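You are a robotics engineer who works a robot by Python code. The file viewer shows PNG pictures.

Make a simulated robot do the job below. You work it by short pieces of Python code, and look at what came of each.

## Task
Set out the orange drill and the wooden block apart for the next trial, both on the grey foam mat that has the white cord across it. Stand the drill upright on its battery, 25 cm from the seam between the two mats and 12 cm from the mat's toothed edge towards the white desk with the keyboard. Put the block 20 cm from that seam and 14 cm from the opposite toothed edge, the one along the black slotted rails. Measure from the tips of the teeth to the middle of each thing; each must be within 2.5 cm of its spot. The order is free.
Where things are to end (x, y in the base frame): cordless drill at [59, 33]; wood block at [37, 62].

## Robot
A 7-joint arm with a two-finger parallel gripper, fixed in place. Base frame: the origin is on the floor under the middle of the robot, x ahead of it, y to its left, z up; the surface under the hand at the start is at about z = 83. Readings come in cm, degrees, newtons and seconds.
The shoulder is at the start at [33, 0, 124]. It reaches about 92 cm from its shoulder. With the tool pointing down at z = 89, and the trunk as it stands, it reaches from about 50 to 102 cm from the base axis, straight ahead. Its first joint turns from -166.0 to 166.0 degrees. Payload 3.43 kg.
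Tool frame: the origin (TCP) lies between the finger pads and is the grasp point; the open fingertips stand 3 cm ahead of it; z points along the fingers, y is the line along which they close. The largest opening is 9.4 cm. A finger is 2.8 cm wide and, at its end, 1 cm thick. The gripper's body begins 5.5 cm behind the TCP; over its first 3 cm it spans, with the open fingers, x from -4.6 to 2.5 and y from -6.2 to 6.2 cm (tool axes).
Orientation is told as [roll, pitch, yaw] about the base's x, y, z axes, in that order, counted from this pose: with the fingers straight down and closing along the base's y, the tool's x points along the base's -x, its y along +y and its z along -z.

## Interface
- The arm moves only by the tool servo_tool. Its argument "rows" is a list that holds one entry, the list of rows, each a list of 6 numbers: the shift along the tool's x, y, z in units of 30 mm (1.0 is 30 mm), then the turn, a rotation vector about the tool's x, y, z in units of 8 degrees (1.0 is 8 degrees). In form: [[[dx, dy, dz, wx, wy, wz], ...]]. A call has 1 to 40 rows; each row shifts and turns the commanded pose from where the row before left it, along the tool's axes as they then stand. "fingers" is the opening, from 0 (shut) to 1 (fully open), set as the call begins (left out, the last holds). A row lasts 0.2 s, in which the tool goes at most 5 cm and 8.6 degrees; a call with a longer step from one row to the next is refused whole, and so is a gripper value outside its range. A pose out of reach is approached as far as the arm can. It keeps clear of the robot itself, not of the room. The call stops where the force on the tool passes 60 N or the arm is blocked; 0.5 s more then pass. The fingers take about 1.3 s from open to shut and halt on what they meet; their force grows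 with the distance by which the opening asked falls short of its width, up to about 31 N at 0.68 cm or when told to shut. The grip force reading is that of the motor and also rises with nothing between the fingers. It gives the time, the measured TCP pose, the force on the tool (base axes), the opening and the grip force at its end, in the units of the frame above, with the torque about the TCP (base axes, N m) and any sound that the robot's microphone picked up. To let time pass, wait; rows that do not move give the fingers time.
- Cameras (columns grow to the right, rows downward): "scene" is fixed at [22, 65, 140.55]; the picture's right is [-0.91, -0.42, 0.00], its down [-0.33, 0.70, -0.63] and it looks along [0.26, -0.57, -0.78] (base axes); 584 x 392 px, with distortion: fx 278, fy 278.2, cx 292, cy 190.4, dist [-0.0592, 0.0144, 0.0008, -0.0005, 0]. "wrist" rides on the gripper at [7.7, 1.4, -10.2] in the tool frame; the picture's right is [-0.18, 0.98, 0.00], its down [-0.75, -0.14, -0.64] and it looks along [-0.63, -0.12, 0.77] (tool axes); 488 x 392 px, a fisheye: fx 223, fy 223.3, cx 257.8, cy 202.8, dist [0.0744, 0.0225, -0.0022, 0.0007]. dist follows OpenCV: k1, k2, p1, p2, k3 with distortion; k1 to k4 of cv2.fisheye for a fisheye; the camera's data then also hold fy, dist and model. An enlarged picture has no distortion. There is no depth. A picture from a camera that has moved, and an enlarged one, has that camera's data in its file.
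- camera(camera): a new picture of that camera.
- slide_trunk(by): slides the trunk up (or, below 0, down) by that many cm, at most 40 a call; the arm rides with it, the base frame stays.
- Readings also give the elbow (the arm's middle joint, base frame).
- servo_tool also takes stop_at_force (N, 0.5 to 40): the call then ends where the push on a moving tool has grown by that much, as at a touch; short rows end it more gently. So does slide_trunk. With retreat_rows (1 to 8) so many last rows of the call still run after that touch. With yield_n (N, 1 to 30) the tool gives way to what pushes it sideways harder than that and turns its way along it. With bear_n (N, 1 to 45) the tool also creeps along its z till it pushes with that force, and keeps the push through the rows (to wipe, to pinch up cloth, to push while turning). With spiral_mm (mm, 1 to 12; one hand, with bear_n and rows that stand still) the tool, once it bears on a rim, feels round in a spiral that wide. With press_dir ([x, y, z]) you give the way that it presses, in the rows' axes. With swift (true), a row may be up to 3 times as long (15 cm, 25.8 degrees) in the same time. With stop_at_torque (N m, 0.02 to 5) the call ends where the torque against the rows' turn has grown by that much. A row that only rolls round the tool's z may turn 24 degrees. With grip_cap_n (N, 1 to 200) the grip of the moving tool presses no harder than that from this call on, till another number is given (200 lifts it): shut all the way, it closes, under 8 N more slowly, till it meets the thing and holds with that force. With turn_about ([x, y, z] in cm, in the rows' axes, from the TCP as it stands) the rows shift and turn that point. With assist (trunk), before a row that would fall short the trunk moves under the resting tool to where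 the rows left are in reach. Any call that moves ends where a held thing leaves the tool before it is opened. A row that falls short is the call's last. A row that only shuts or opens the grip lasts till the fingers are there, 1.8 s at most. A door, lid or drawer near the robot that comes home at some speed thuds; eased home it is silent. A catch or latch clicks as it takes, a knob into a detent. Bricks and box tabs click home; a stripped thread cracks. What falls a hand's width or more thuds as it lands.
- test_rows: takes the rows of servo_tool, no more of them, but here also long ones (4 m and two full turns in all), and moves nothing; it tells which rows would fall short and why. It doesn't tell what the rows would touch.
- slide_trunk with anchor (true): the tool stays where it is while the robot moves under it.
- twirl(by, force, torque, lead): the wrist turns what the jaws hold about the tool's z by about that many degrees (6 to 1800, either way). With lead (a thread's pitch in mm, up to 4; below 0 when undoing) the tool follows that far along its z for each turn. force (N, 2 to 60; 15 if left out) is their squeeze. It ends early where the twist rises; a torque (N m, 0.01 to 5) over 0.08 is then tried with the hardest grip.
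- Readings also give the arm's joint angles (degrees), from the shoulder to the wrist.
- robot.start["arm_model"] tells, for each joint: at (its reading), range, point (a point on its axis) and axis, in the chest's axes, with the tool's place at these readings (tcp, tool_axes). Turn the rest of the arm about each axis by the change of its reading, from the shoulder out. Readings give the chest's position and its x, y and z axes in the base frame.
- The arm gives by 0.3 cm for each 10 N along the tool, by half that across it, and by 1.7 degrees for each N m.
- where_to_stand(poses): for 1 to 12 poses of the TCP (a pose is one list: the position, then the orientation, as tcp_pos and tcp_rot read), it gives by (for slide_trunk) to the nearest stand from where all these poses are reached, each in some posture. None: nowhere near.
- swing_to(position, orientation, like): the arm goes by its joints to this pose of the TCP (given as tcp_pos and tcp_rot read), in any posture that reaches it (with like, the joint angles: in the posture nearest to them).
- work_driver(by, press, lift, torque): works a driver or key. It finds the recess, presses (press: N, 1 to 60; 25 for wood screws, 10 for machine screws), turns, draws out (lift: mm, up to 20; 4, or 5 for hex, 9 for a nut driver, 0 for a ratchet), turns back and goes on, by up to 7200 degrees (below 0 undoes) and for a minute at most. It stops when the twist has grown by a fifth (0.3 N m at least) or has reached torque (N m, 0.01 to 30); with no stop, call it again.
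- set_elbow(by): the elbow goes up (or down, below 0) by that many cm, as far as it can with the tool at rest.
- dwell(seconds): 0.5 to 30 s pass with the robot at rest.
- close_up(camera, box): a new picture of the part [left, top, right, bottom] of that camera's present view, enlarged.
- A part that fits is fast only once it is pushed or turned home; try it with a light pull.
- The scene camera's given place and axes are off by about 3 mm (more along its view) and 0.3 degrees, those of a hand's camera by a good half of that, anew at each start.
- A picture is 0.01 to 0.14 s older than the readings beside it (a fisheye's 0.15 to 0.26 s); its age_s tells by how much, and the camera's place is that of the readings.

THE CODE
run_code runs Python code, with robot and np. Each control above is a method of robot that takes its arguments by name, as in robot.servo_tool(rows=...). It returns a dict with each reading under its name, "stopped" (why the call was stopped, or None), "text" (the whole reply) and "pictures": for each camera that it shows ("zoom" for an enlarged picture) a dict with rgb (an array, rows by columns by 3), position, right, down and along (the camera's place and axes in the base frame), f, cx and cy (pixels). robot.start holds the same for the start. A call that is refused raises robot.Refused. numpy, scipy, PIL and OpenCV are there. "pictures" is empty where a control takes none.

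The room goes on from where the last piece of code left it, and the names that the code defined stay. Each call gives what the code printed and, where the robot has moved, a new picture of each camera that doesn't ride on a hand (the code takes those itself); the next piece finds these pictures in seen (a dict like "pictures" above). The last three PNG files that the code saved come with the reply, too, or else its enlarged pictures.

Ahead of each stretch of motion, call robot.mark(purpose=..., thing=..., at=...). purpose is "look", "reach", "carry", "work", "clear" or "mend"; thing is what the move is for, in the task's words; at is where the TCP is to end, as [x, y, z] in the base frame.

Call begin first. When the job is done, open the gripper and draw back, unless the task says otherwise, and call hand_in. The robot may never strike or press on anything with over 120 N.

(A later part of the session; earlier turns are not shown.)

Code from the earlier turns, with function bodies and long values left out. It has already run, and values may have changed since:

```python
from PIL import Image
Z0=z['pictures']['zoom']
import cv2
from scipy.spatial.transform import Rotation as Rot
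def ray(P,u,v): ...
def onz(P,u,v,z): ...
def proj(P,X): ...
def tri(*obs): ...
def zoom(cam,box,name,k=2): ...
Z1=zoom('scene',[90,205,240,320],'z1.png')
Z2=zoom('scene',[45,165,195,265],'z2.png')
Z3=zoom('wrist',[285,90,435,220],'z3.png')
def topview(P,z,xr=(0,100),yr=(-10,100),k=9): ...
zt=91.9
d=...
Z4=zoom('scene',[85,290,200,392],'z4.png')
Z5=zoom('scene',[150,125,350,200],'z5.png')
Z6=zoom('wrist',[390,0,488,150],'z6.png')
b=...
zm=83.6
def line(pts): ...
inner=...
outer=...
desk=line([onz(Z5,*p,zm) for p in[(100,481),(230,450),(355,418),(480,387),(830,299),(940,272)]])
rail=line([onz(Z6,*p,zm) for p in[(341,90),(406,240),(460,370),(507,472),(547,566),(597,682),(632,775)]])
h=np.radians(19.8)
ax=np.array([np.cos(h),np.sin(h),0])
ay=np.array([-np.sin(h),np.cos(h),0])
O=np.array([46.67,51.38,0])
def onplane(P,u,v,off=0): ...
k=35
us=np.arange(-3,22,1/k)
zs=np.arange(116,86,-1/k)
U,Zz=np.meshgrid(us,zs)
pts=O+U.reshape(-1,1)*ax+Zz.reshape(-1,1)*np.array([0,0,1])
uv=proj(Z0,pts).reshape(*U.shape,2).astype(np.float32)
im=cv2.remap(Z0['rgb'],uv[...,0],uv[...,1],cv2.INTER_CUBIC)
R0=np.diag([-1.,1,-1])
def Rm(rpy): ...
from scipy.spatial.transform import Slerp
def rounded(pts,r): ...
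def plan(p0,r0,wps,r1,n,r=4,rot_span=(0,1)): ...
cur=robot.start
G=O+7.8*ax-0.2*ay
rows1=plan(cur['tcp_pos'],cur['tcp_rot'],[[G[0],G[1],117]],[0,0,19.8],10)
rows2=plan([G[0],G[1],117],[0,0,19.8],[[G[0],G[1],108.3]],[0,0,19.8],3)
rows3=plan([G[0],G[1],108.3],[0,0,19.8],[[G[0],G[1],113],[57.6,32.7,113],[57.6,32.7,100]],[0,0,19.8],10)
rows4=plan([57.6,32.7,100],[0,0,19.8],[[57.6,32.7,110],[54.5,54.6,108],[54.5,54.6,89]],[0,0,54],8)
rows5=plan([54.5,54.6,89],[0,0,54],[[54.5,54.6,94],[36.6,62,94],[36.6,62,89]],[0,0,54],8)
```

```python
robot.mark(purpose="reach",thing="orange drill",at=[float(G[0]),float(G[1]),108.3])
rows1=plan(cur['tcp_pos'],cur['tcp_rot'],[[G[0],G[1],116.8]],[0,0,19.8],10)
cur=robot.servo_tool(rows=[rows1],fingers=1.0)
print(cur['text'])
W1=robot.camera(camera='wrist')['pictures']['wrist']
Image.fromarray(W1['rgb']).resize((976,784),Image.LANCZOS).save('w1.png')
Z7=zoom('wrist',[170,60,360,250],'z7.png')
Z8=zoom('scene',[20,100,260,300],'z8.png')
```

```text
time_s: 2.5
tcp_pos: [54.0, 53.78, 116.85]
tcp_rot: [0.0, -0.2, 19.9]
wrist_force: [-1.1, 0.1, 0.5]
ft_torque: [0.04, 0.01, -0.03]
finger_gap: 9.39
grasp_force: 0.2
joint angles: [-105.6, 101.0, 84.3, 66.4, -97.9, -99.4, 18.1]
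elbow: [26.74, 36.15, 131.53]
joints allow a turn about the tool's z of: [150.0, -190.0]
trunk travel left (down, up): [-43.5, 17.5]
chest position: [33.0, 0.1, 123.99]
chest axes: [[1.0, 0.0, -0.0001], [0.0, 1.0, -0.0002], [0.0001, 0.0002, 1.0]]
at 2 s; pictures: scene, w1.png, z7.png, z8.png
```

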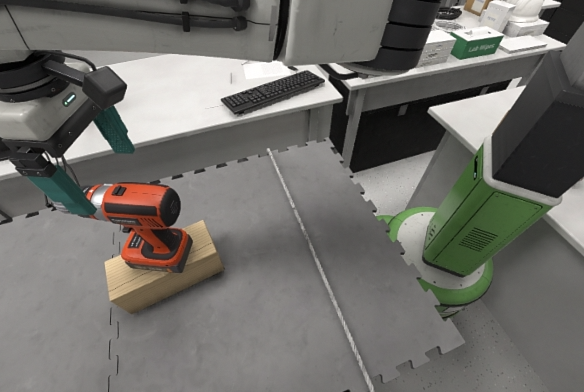

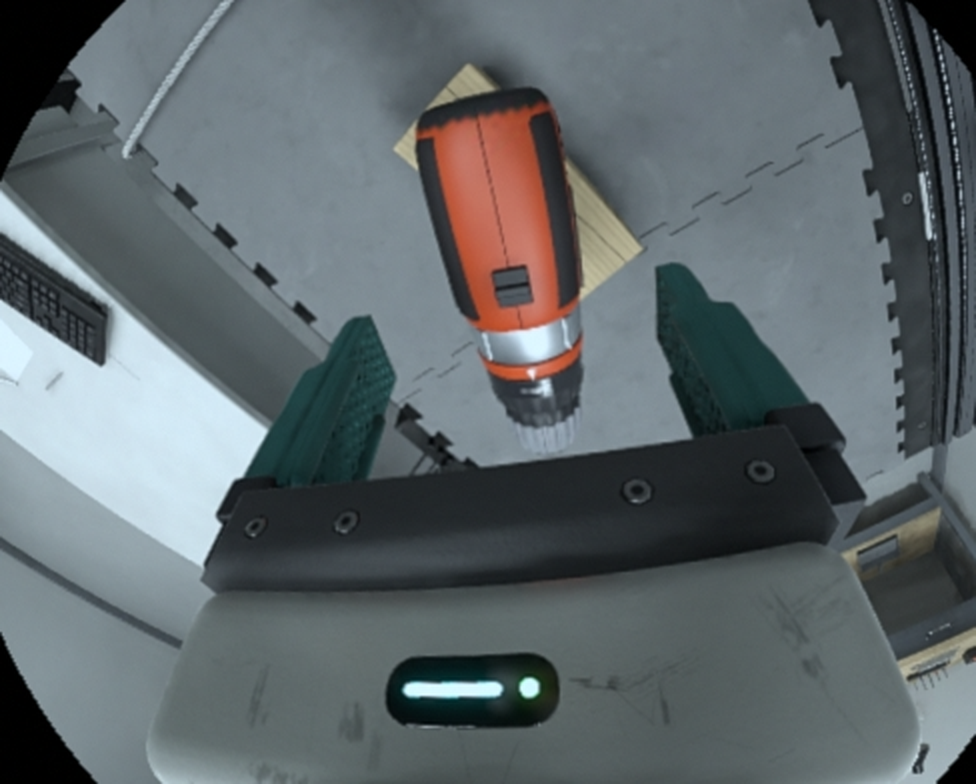

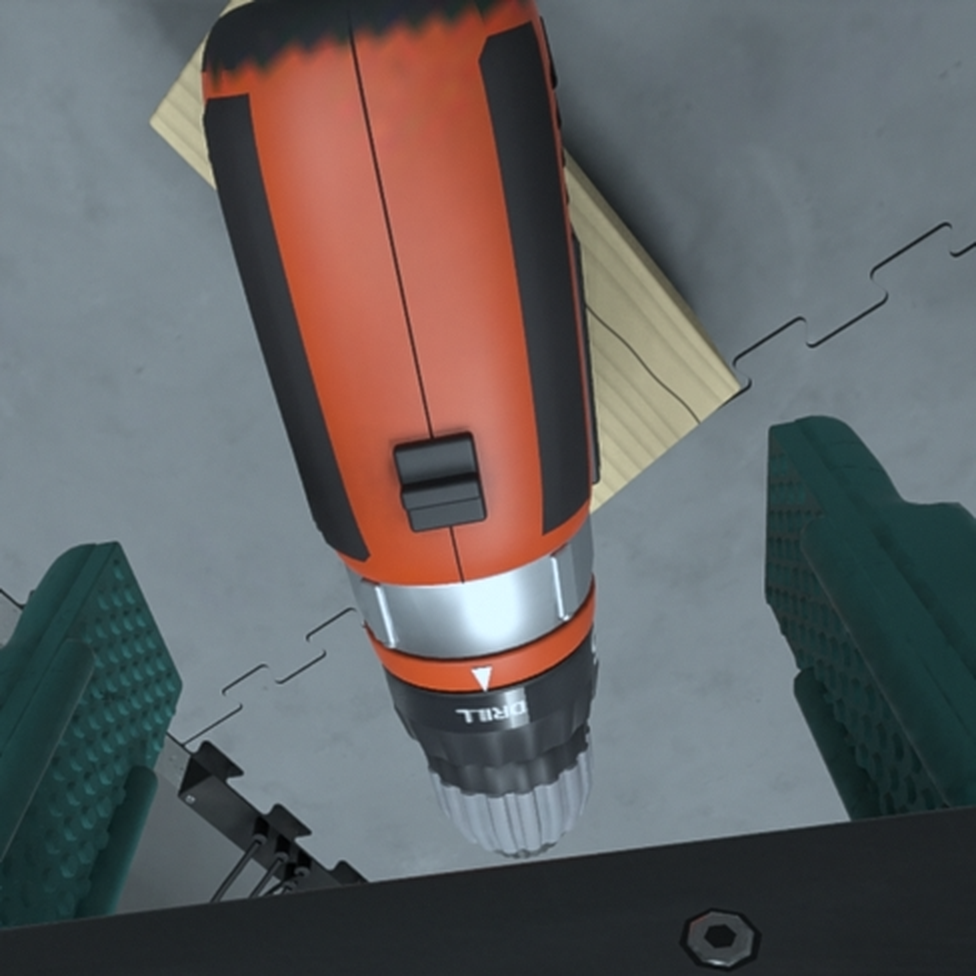

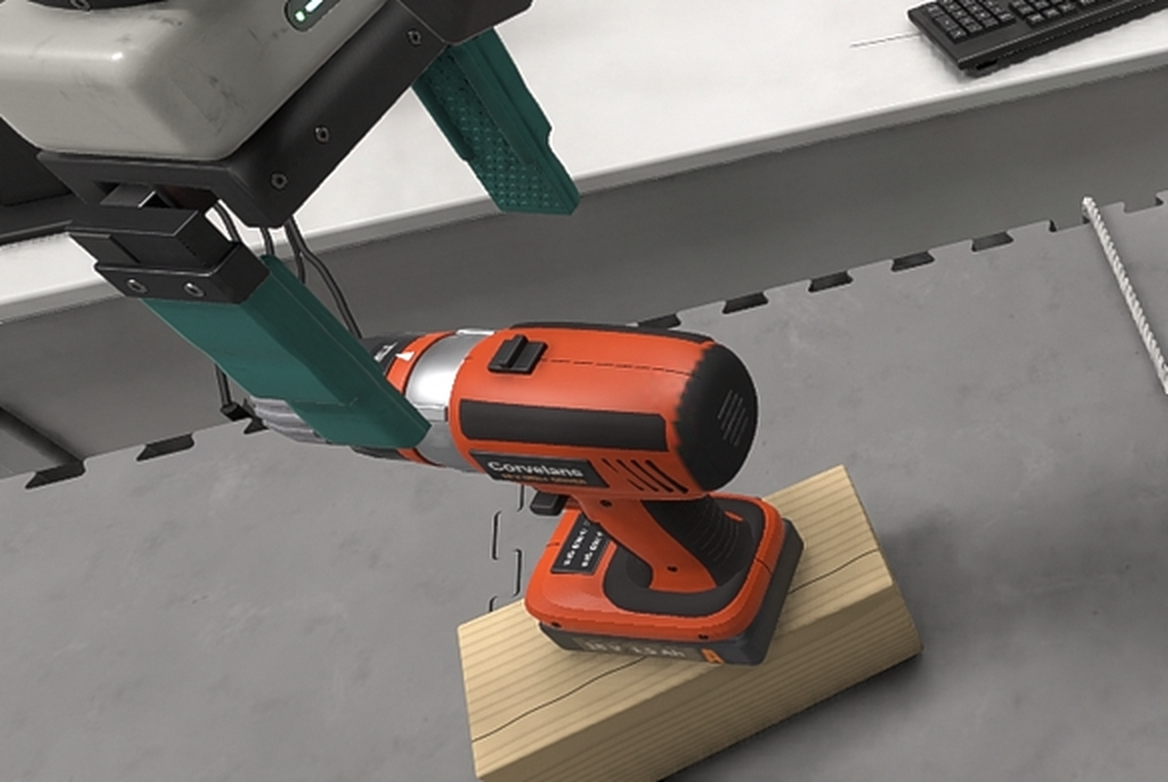

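```python
for n,a,b in [('seamF',(487,212),(463,582)),('arrow',(356,208),(485,690)),('seamR',(935,245),(351,33)),('sw',(638,214),(430,437)),('padF',(479,293),(544,534)),('padR',(870,321),(481,62)),('padF2',(575,154),(369,558))]:
    X,e=tri((Z2,*a),(Z7,*b)); print(n,X,round(e[0],2),round((X-O)@ax,2),round((X-O)@ay,2))
for p in[(463,582),(351,33),(544,534),(369,558),(481,62),(248,95)]:
    X=onz(Z7,*p,111.2); print(p,(X-O)@ax,(X-O)@ay)
for p in[(522,858),(590,500),(315,520),(205,130),(555,100)]:
    X=onz(Z7,*p,108.5); print(p,(X-O)@ax,(X-O)@ay)
print(tri((Z1,856,98),(Z3,101,556),(Z7,149,122)),tri((Z1,213,648),(Z3,667,579),(Z7,741,391)))
```

```text
seamF [ 55.35  54.42 111.25] 0.03 9.19 -0.08
arrow [ 57.88  55.31 111.05] 0.03 11.88 -0.09
seamR [ 47.46  51.51 111.11] 0.03 0.79 -0.14
sw [ 52.61  53.37 111.44] 0.0 6.26 -0.14
padF [ 54.3   55.74 110.94] 0.03 8.66 1.52
padR [ 47.5   53.27 110.91] 0.03 1.43 1.5
padF2 [ 55.21  52.63 111.08] 0.01 8.46 -1.71
(463, 582) 9.1913695040845 -0.09505630006325537
(351, 33) 0.8012730621370886 -0.11405453408604481
(544, 534) 8.491503858094418 1.5032801899355963
(369, 558) 8.381521411072795 -1.694092407088944
(481, 62) 1.4239752654079043 1.5152208392377544
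(248, 95) 1.205750933495281 -1.657119318145416
(522, 858) 19.579282106209288 -0.23633294046930922
(590, 500) 9.34502507974541 2.561188147062435
(315, 520) 8.736825468215827 -3.0952844577747105
(205, 130) 1.7339897708962073 -2.9907283698411855
(555, 100) 2.3709661299214626 2.6364691904245334
(array([52.09, 44.22, 91.76]), [0.14149651646571498, 0.1008317487627993, 0.14142036084043638]) (array([57.09, 65.09, 91.67]), [0.10737377815168903, 0.13942234630395284, 0.16084961273695295])
at 2 s; pictures: none, as the robot has not moved
```

```python
Gp=G.copy(); Gp[2]=116.8
G=O+7.8*ax-0.14*ay; G[2]=108.6
robot.mark(purpose="reach",thing="orange drill",at=[float(x) for x in G])
cur=robot.servo_tool(rows=[plan(Gp,[0,0,19.8],[G],[0,0,19.8],6)])
print(cur['text'])
if cur['stopped'] is None:
    cur=robot.servo_tool(rows=[[[0]*6]],fingers=0.0)
    print(cur['text'])
Z9=zoom('wrist',[130,40,400,280],'z9.png')
Z10=zoom('scene',[20,120,260,320],'z10.png')
```

```text
time_s: 4.1
tcp_pos: [54.02, 53.9, 108.53]
tcp_rot: [0.0, -0.2, 19.9]
wrist_force: [0.6, 0.3, -0.5]
ft_torque: [0.0, -0.01, -0.01]
finger_gap: 9.39
grasp_force: 0.1
joint angles: [-106.7, 94.4, 88.0, 69.9, -93.4, -93.2, 16.7]
elbow: [26.17, 36.54, 127.31]
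joints allow a turn about the tool's z of: [150.0, -190.0]
trunk travel left (down, up): [-43.5, 17.5]
chest position: [32.92, 0.11, 124.1]
chest axes: [[1.0, 0.0, -0.0001], [0.0, 1.0, -0.0002], [0.0001, 0.0002, 1.0]]
time_s: 5.7
tcp_pos: [54.1, 53.9, 108.64]
tcp_rot: [-0.1, -0.2, 19.8]
wrist_force: [-0.5, -1.6, 2.0]
mean force: [-0.01, -1.05, 0.33]
ft_torque: [0.07, 0.03, -0.01]
finger_gap: 5.88
grasp_force: 30.4
joint angles: [-106.6, 94.3, 88.0, 69.9, -93.4, -93.3, 16.7]
elbow: [26.17, 36.54, 127.31]
joints allow a turn about the tool's z of: [150.0, -190.0]
trunk travel left (down, up): [-43.5, 17.5]
chest position: [32.92, 0.1, 124.1]
chest axes: [[1.0, 0.0, -0.0001], [0.0, 1.0, -0.0001], [0.0001, 0.0001, 1.0]]
at 6 s; pictures: scene, z9.png, z10.png
```

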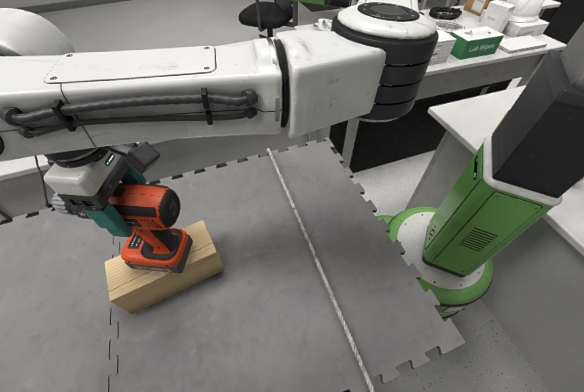

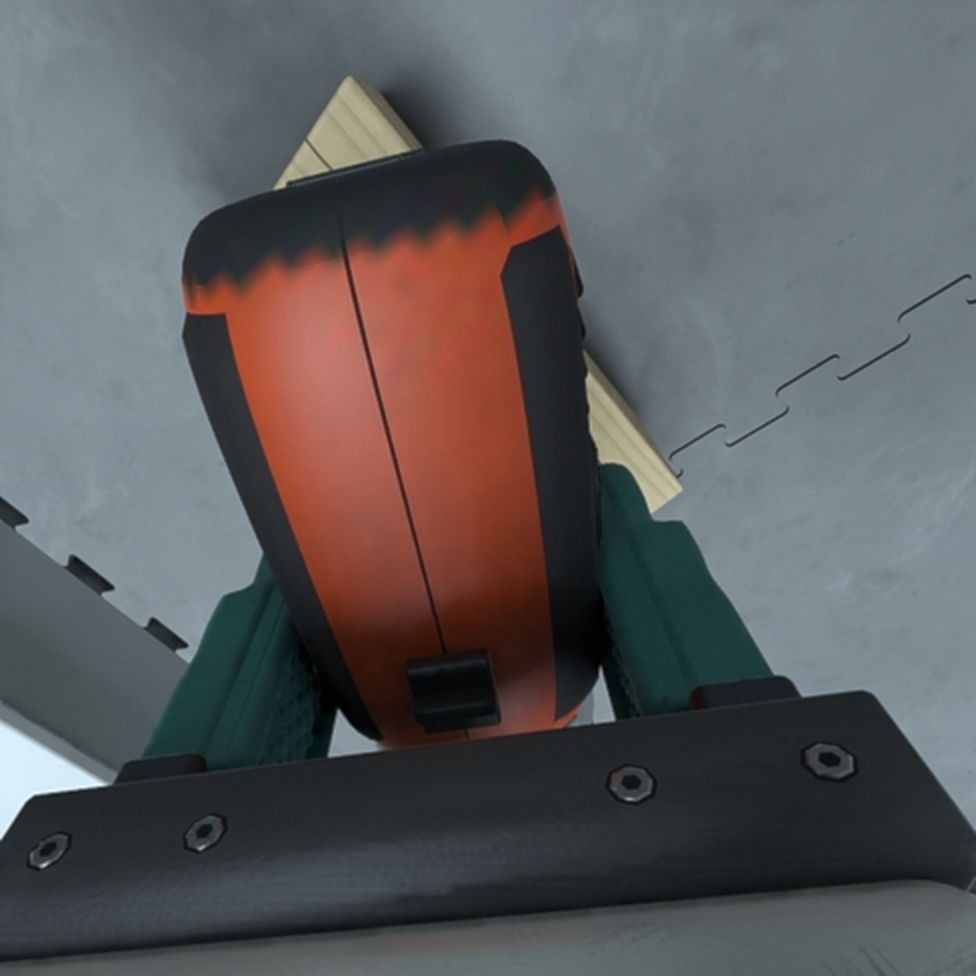

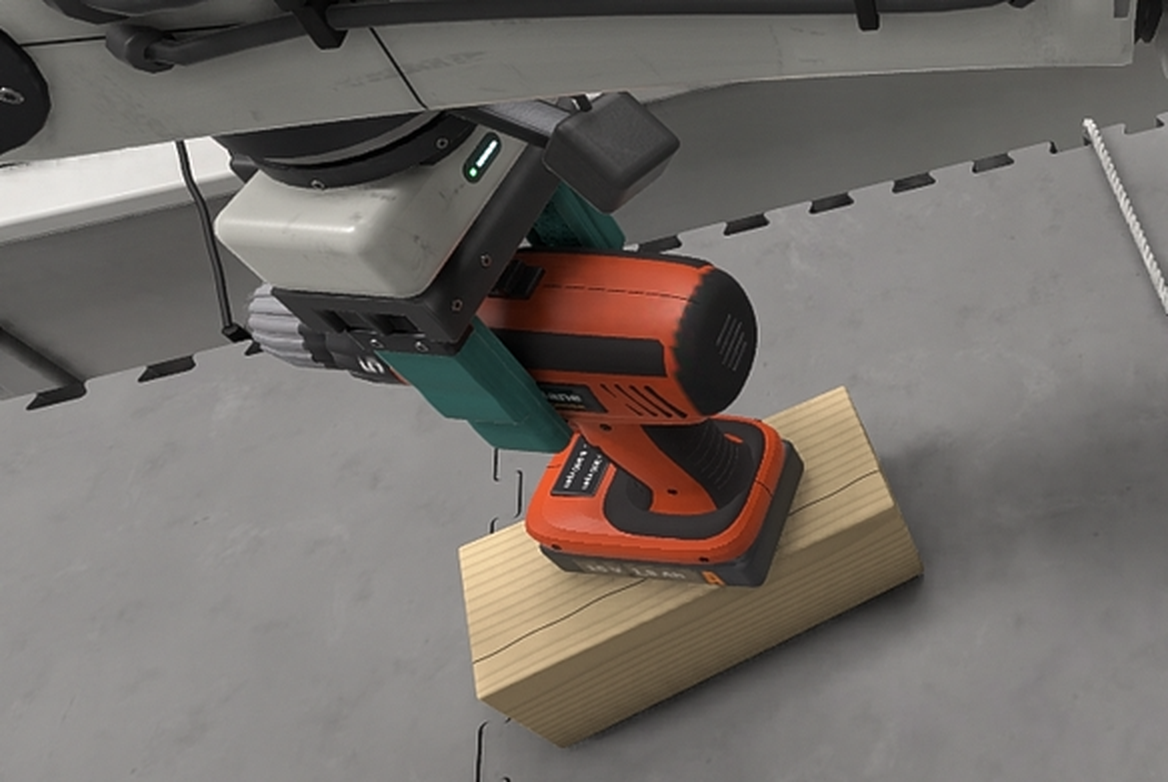

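```python
T=np.array([58.7,33.1,0])-1.0*ax; T[2]=108.6-8.45
robot.mark(purpose="carry",thing="orange drill",at=[float(x) for x in T])
L=G+[0,0,3.5]
cur=robot.servo_tool(rows=[plan(G,[0,0,19.8],[L],[0,0,19.8],5)])
print(cur['text'])
Z11=zoom('wrist',[130,40,400,280],'z11.png')
Z12=zoom('scene',[20,120,260,320],'z12.png')
```

```text
time_s: 7.3
tcp_pos: [54.15, 53.94, 112.07]
tcp_rot: [-0.1, -0.3, 19.8]
wrist_force: [-0.3, 0.1, -9.0]
ft_torque: [0.03, -0.12, 0.03]
finger_gap: 5.9
grasp_force: 30.3
joint angles: [-106.3, 97.3, 86.7, 68.8, -95.8, -95.4, 17.2]
elbow: [26.29, 36.07, 128.92]
joints allow a turn about the tool's z of: [150.0, -190.0]
trunk travel left (down, up): [-43.5, 17.5]
chest position: [32.94, 0.13, 124.09]
chest axes: [[1.0, 0.0, -0.0003], [0.0, 1.0, -0.0003], [0.0003, 0.0003, 1.0]]
at 7 s; pictures: scene, z11.png, z12.png
```

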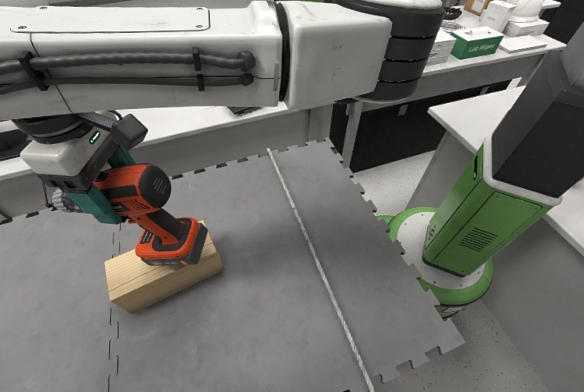

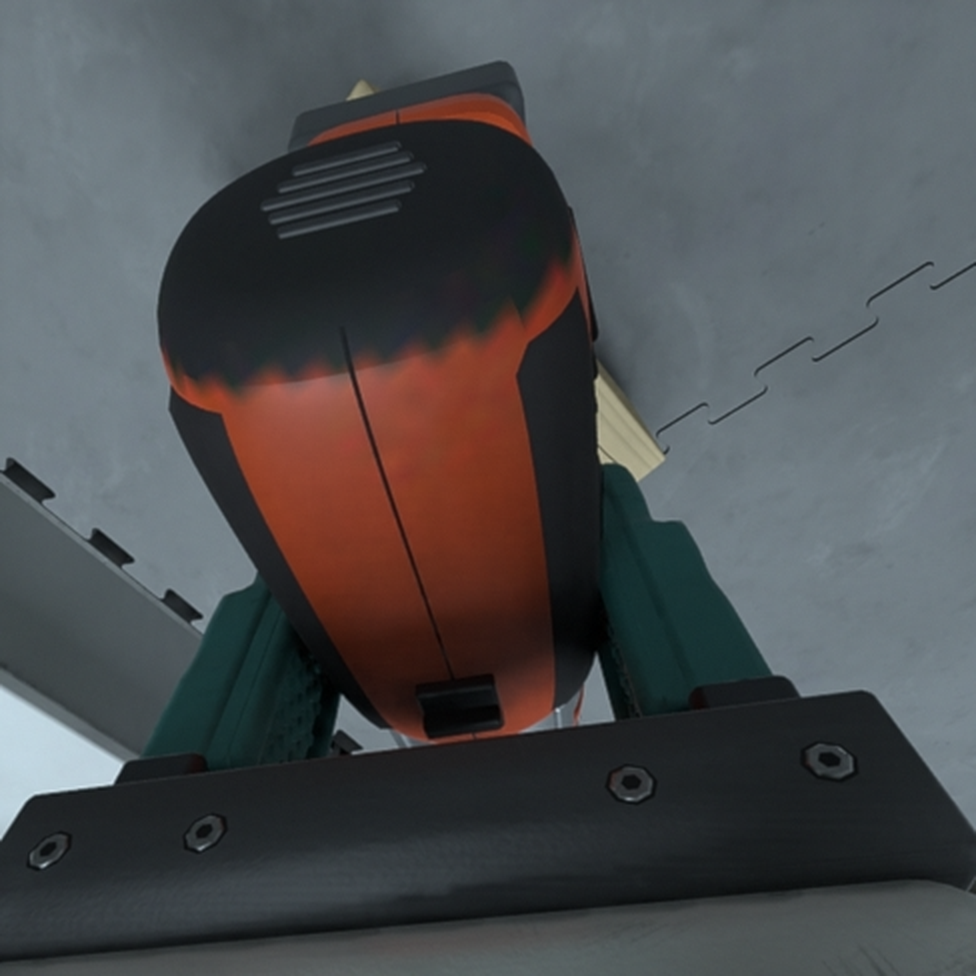

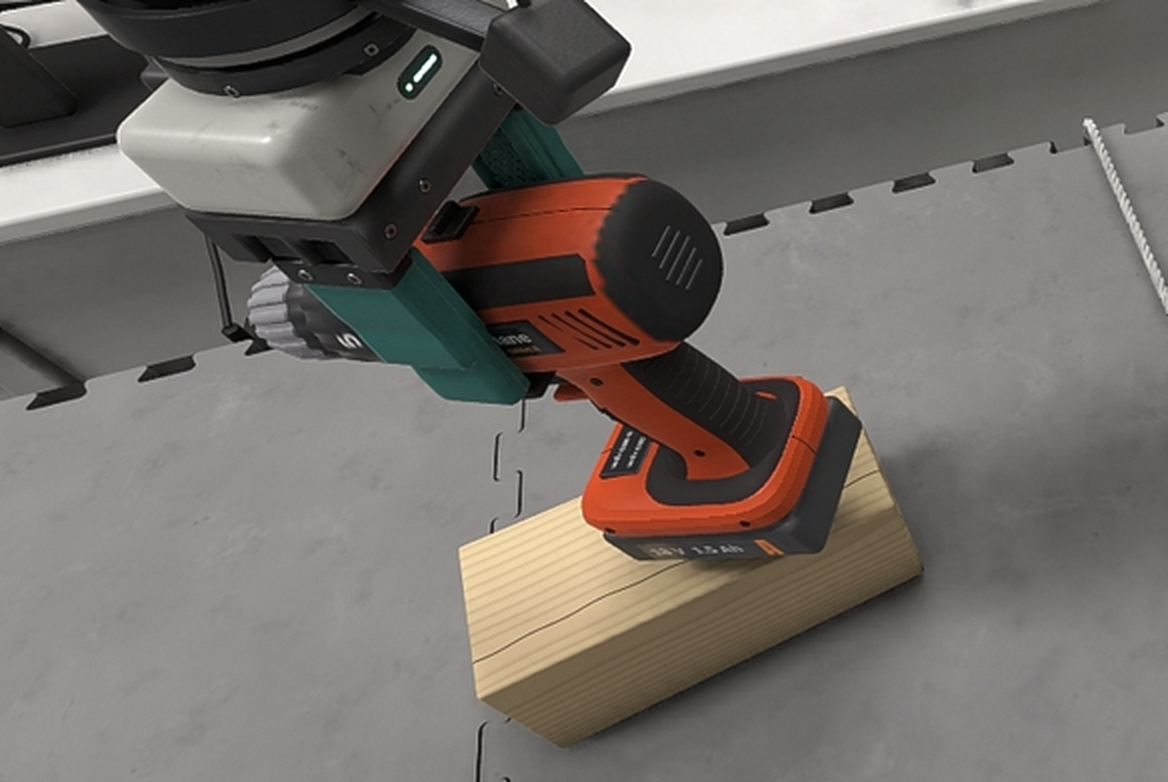

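```python
from scipy.optimize import least_squares
feat={'vent':(46.75,51.3,108.5),'padR':(47.5,53.27,110.91),'sw':(52.61,53.37,111.44),'scrR':(49.92,56.11,95.7),'scrF':(56.48,58.54,95.7),'batF':(58.14,58.79,91.9),'batR':(48.9,55.35,91.9),'padL':tuple(O+1.25*ax-1.7*ay+[0,0,110.95])}
def fit(obs,tcp):
    def tf(x,p): return Rot.from_rotvec(x[0]*ax+x[1]*ay+[0,0,x[2]],degrees=True).apply(np.array(p)-G)+tcp+x[3]*ax+x[4]*ay+[0,0,x[5]]
    r=least_squares(lambda x:np.concatenate([proj(P,tf(x,feat[n]))[0]-uv for n,P,uv in obs]),np.zeros(6))
    return r.x,r.fun,lambda p:tf(r.x,p)
obs=[('vent',Z12,(678,257)),('vent',Z11,(345,188)),('padR',Z12,(580,254)),('padR',Z11,(517,375)),('sw',Z12,(476,219)),('sw',Z11,(453,678)),('scrR',Z12,(745,523)),('scrF',Z12,(610,529)),('batF',Z12,(638,558)),('batR',Z12,(820,552)),('batR',Z11,(508,62)),('padL',Z11,(220,413))]
x,res,tf=fit(obs,L); print(x,res)
FE=O+13.6*ax-0.14*ay+[0,0,91.85]; RE=O+3.2*ax-0.14*ay+[0,0,91.85]
print(tf(FE),tf(RE))
th=np.radians(x[1]); Rr=np.array([[np.cos(th),np.sin(th)],[-np.sin(th),np.cos(th)]])
print('pivot',np.linalg.solve(np.eye(2)-Rr,[x[3],x[5]]))
obs0=[('vent',Z10,(733,341)),('padR',Z10,(662,339)),('padR',Z9,(500,274)),('sw',Z9,(443,653)),('scrR',Z10,(703,559)),('scrF',Z10,(556,546)),('padL',Z9,(227,314))]
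print(fit(obs0,G)[:2])
rs=[robot.camera(camera='scene') for i in range(1)]
print(rs[0]['text'])
```

```text
[-0.08 15.58 -0.5  -0.15  0.06 -0.72] [  7.64   4.52  -2.62 -15.31   3.61   2.17   1.28   6.72   3.42   4.76
  -4.07   6.74   3.99   3.75   4.15   4.12   4.28   5.26   3.06   4.13
  -1.61  12.38   2.89  10.99]
[54.94 54.22 93.69] [45.48 50.91 96.48]
pivot [-2.71  0.18]
(array([-0.25, -0.8 , -0.28, -0.06, -0.01, -0.17]), array([ 7.61,  5.4 ,  3.24,  2.08,  2.23,  0.03, -0.9 ,  3.21,  0.78,
        0.22, -0.2 ,  0.28, -1.67,  2.06]))
taken
at 7 s; pictures: none, as the robot has not moved
```

```python
cur=robot.dwell(seconds=0.6); print(cur['text'])
Z11=zoom('wrist',[130,40,400,280],'z11.png')
Z12=zoom('scene',[90,150,250,280],'z12.png')
```

```text
time_s: 7.9
tcp_pos: [54.12, 53.95, 112.06]
tcp_rot: [-0.1, -0.1, 19.9]
wrist_force: [-0.4, 0.1, -8.9]
mean force: [0.06, -0.27, -8.67]
ft_torque: [0.02, -0.1, 0.01]
finger_gap: 5.9
grasp_force: 30.3
joint angles: [-106.2, 97.3, 86.8, 68.6, -95.8, -95.7, 17.3]
elbow: [26.1, 36.18, 129.06]
trunk travel left (down, up): [-43.5, 17.5]
chest position: [32.94, 0.13, 124.09]
chest axes: [[1.0, 0.0, -0.0002], [0.0, 1.0, -0.0003], [0.0002, 0.0003, 1.0]]
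at 8 s; pictures: scene, z11.png, z12.png
```

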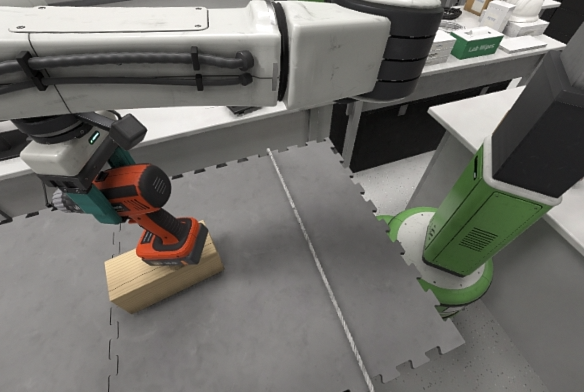

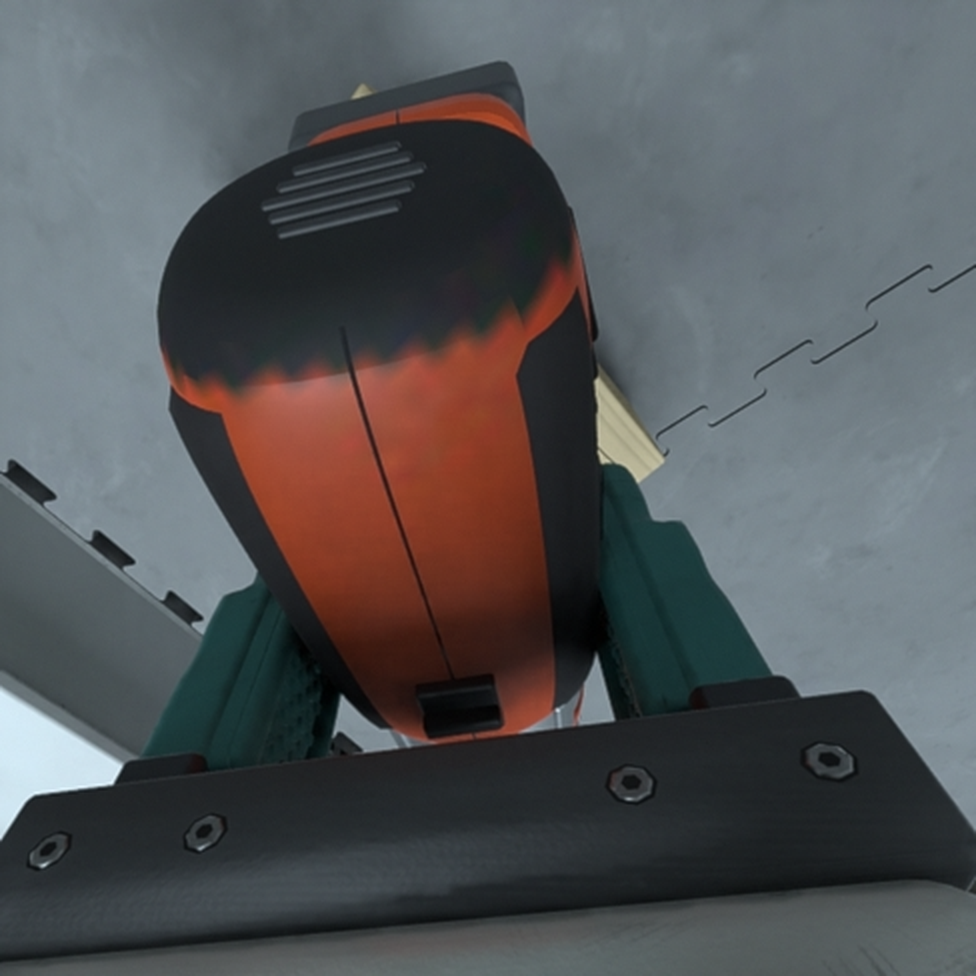

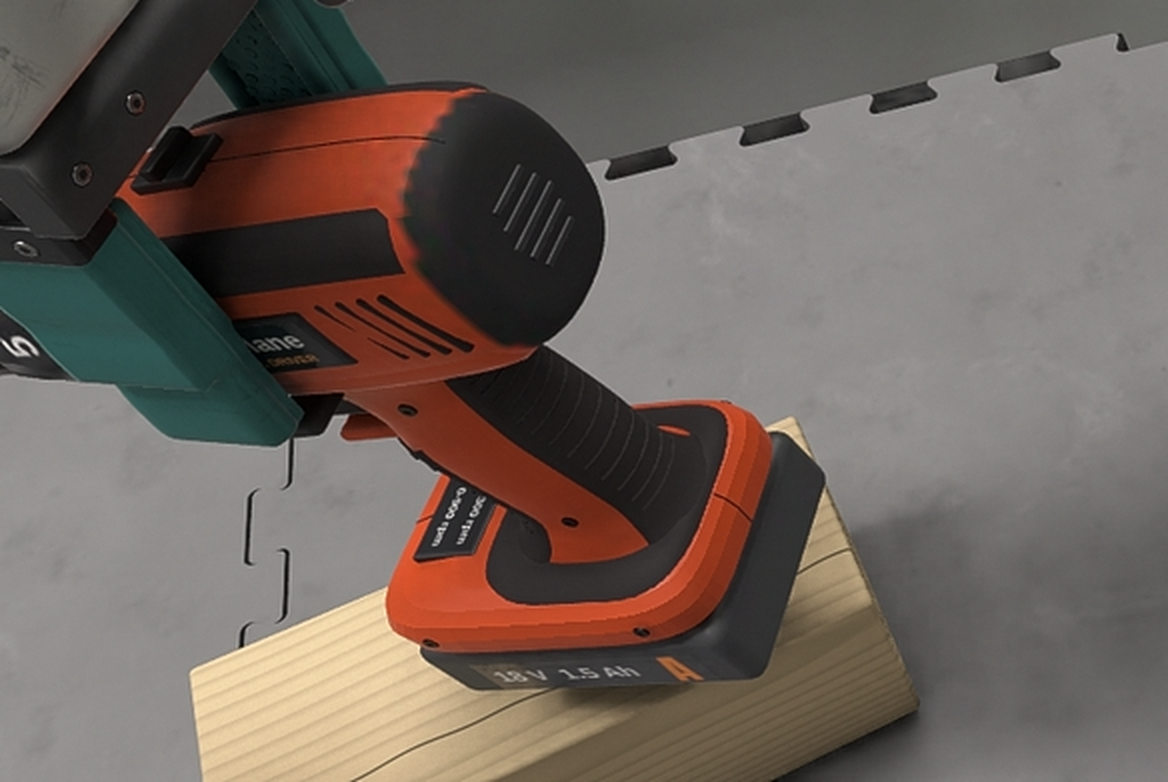

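```python
for n,a,b in [('vent',(533,213),(345,188)),('padR',(380,209),(517,375)),('sw',(212,160),(453,678)),('seamEnd',(444,141),(342,326)),('batR',(765,675),(508,62)),('batR2',(824,474),(294,118)),('baseSeam',(751,520),(398,110))]:
    X,e=tri((Z12,*a),(Z11,*b)); print(n,X,round(e[0],2),round((X-O)@ax,2),round((X-O)@ay,2))
obs=[('vent',Z12,(533,213)),('padR',Z12,(380,209)),('sw',Z12,(212,160)),('scrR',Z12,(641,632)),('scrF',Z12,(430,643)),('batF',Z12,(472,688)),('batR',Z12,(762,677))]
feat['vent']=tuple(onplane(Z2,1012,333,-0.14)[0])
x,res,tf=fit(obs,L); print(x,res); print(tf(FE),tf(RE))
obs+= [('padR',Z11,(517,375)),('sw',Z11,(453,678)),('padL',Z11,(220,413)),('vent',Z11,(345,188))]
x,res,tf=fit(obs,L); print(x,res); print(tf(FE),tf(RE))
# in-plane
for n,p0,P0,p1,off in [('vent',(1012,333),Z2,(533,213),-.14),('sw',(638,214),Z2,(212,160),-.14),('bs',(728,288),Z1,(751,520),-.14),('bf',(333,240),Z1,(416,523),-.14)]:
    print(n,onplane(P0,*p0,off)[1],onplane(Z12,*p1,off)[1])
```

```text
vent [ 46.99  51.53 113.61] 0.01 0.35 0.04
padR [ 48.15  53.63 115.43] 0.04 2.15 1.62
sw [ 53.18  53.75 114.61] 0.12 6.93 0.03
seamEnd [ 47.86  51.9  115.91] 0.04 1.29 0.09
batR [44.46 53.85 96.99] 0.02 -1.24 3.08
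batR2 [46.71 47.75 97.22] 0.01 -1.19 -3.43
baseSeam [ 46.06  51.02 100.09] 0.02 -0.69 -0.13
[-0.63 15.48  0.21 -0.09  0.16 -0.5 ] [ 2.4   3.62 -1.65 -1.16 -0.54 -1.72  1.53 -1.31 -0.69  0.29  1.78  2.06
 -2.71 -1.67]
[55.03 54.22 93.91] [45.61 50.81 96.69]
[-0.53 15.2  -0.21 -0.11  0.08 -0.62] [ 7.14  7.48  4.11  2.13  6.25 -0.3   1.58  0.26 -0.1  -0.4   1.62  1.17
 -3.56  0.42  3.55  0.13 -0.88  9.02  0.74  8.39 -2.46 -3.55]
[55.12 54.17 93.8 ] [45.66 50.82 96.52]
vent [  0.22 108.42] [  0.5  113.39]
sw [  6.27 111.43] [  7.24 114.46]
bs [ 2.77 95.5 ] [ -0.7  100.09]
bf [13.49 96.45] [ 9.91 98.25]
at 8 s; pictures: none, as the robot has not moved
```

```python
tgt=np.array([58.7,33.1,0])
Td=tgt+3.7*ax; Td[2]=102.8
Tf=Td-4.8*ax; Tf[2]=100.2
robot.mark(purpose="carry",thing="orange drill",at=[float(v) for v in Tf])
dirn=(Td-L); dirn[2]=0; dirn/=np.linalg.norm(dirn)
rows=plan(L,[0,0,19.8],[L+1.5*dirn+[0,0,1.5],[Td[0],Td[1],113.6],Td],[0,0,19.8],18,r=[2,7])
cur=robot.servo_tool(rows=[rows]); print(cur['text'])
Z13=zoom('wrist',[130,40,400,280],'z13.png')
Z14=zoom('scene',[100,100,280,240],'z14.png')
```

```text
time_s: 11.7
tcp_pos: [62.26, 34.21, 102.88]
tcp_rot: [-0.1, -0.1, 19.9]
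wrist_force: [-1.4, 0.7, -9.4]
ft_torque: [0.04, -0.09, 0.02]
finger_gap: 5.9
grasp_force: 30.4
joint angles: [-101.4, 92.0, 92.5, 101.7, -91.6, -87.1, -20.0]
elbow: [29.24, 37.32, 124.99]
joints allow a turn about the tool's z of: [190.0, -150.0]
trunk travel left (down, up): [-43.5, 17.5]
chest position: [32.94, -0.05, 123.87]
chest axes: [[1.0, 0.0, -0.0003], [0.0, 1.0, -0.0002], [0.0003, 0.0002, 1.0]]
at 12 s; pictures: scene, z13.png, z14.png
```

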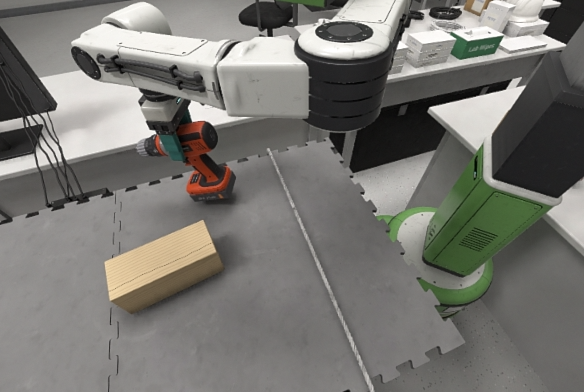

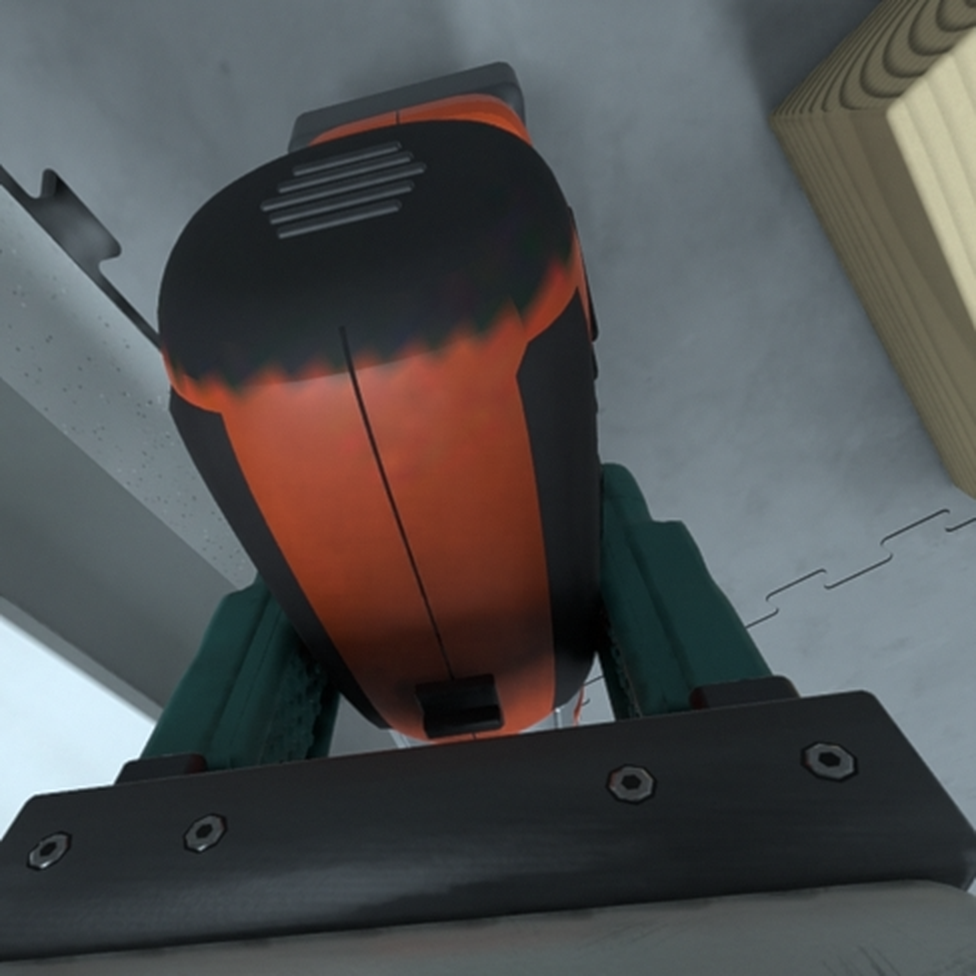

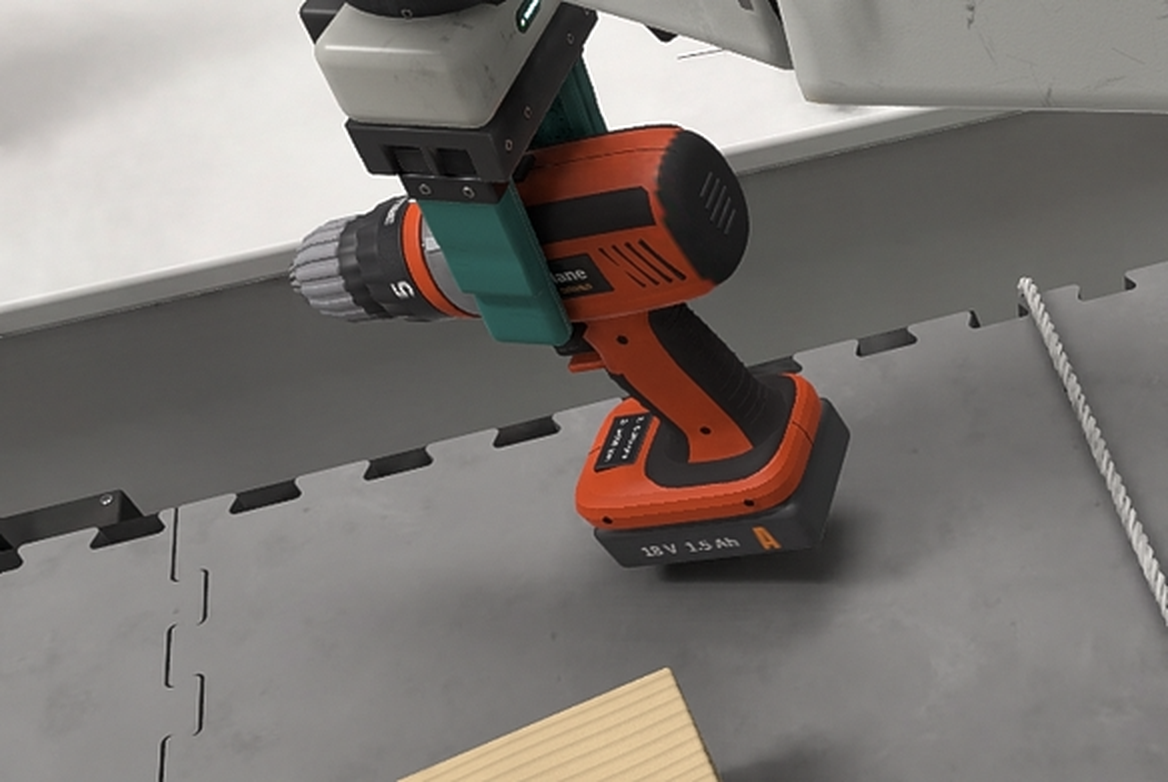

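```python
cur=robot.servo_tool(rows=[[[0,0,0.18/3,0,0,0]]*10],stop_at_force=3.0); print(cur['text'])
Z15=zoom('wrist',[130,40,400,280],'z15.png')
Z16=zoom('scene',[100,100,280,240],'z16.png')
```

```text
time_s: 14.1
tcp_pos: [62.27, 34.33, 101.48]
tcp_rot: [-0.1, 0.0, 19.9]
wrist_force: [0.2, 0.6, -7.5]
ft_torque: [-0.01, -0.06, -0.01]
finger_gap: 5.9
grasp_force: 30.4
joint angles: [-101.3, 90.7, 93.5, 101.3, -90.2, -86.5, -19.8]
elbow: [29.68, 36.96, 123.92]
joints allow a turn about the tool's z of: [190.0, -150.0]
trunk travel left (down, up): [-43.3, 17.7]
chest position: [32.94, -0.05, 123.87]
chest axes: [[1.0, 0.0, -0.0003], [0.0, 1.0, -0.0002], [0.0003, 0.0002, 1.0]]
stopped in row 9: the force on the tool changed by as much as was asked; the commanded pose now lies on the row's line, as far along as the tool got
at 14 s; pictures: scene, z15.png, z16.png
```

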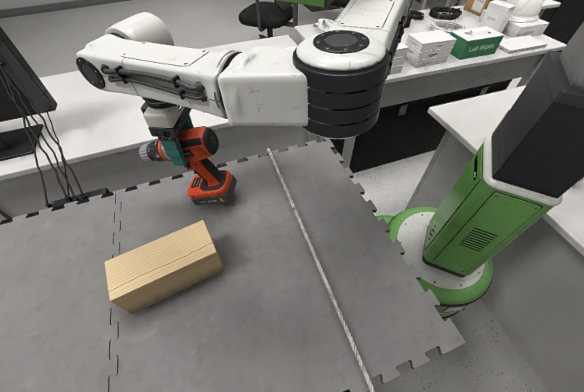

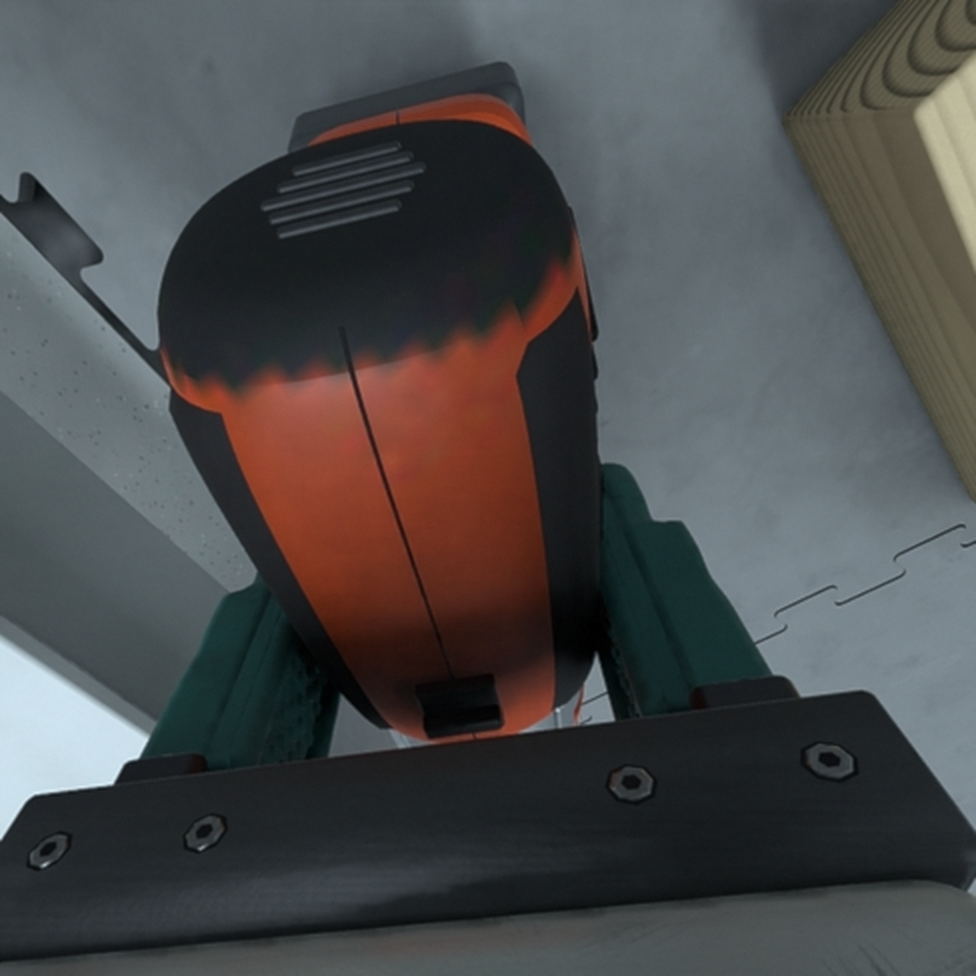

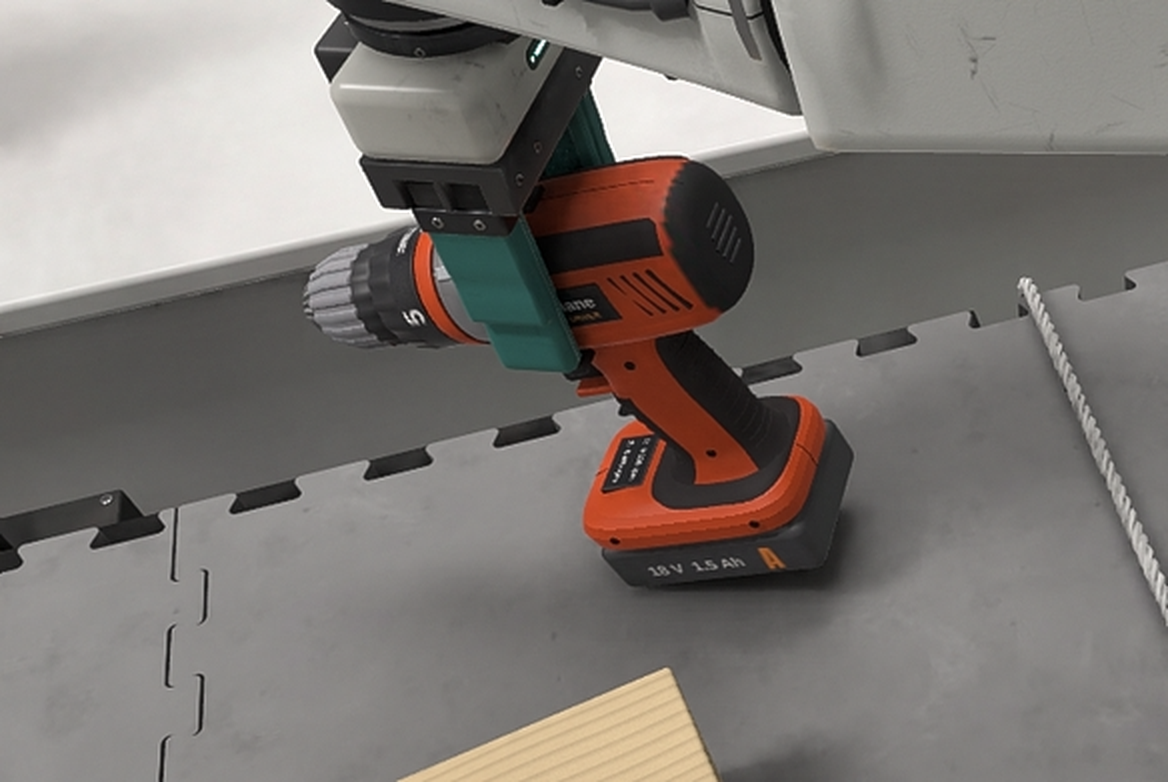

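```python
n=10; e=np.diff(0.5-0.5*np.cos(np.pi*np.arange(n+1)/n))
rows=[[0,0,(0.05/3 if i<3 else 0),0,float(-15.3*e[i]/8),0] for i in range(n)]
cur=robot.servo_tool(rows=[rows],turn_about=[-1.1,0,18.15]); print(cur['text'])
Z15=zoom('wrist',[130,40,400,280],'z15.png')
Z16=zoom('scene',[130,110,280,225],'z16.png')
```

```text
time_s: 16.2
tcp_pos: [57.67, 32.77, 100.5]
tcp_rot: [0.1, -15.0, 19.6]
wrist_force: [-0.8, -1.3, -2.7]
ft_torque: [0.07, -0.06, -0.02]
finger_gap: 5.89
grasp_force: 30.3
joint angles: [-116.2, 86.3, 91.9, 118.3, -80.1, -76.1, -22.5]
elbow: [19.92, 35.01, 121.41]
joints allow a turn about the tool's z of: [190.0, -160.0]
trunk travel left (down, up): [-43.3, 17.7]
chest position: [32.92, -0.06, 123.88]
chest axes: [[1.0, 0.0, -0.0001], [0.0, 1.0, -0.0002], [0.0001, 0.0002, 1.0]]
at 16 s; pictures: scene, z15.png, z16.png
```

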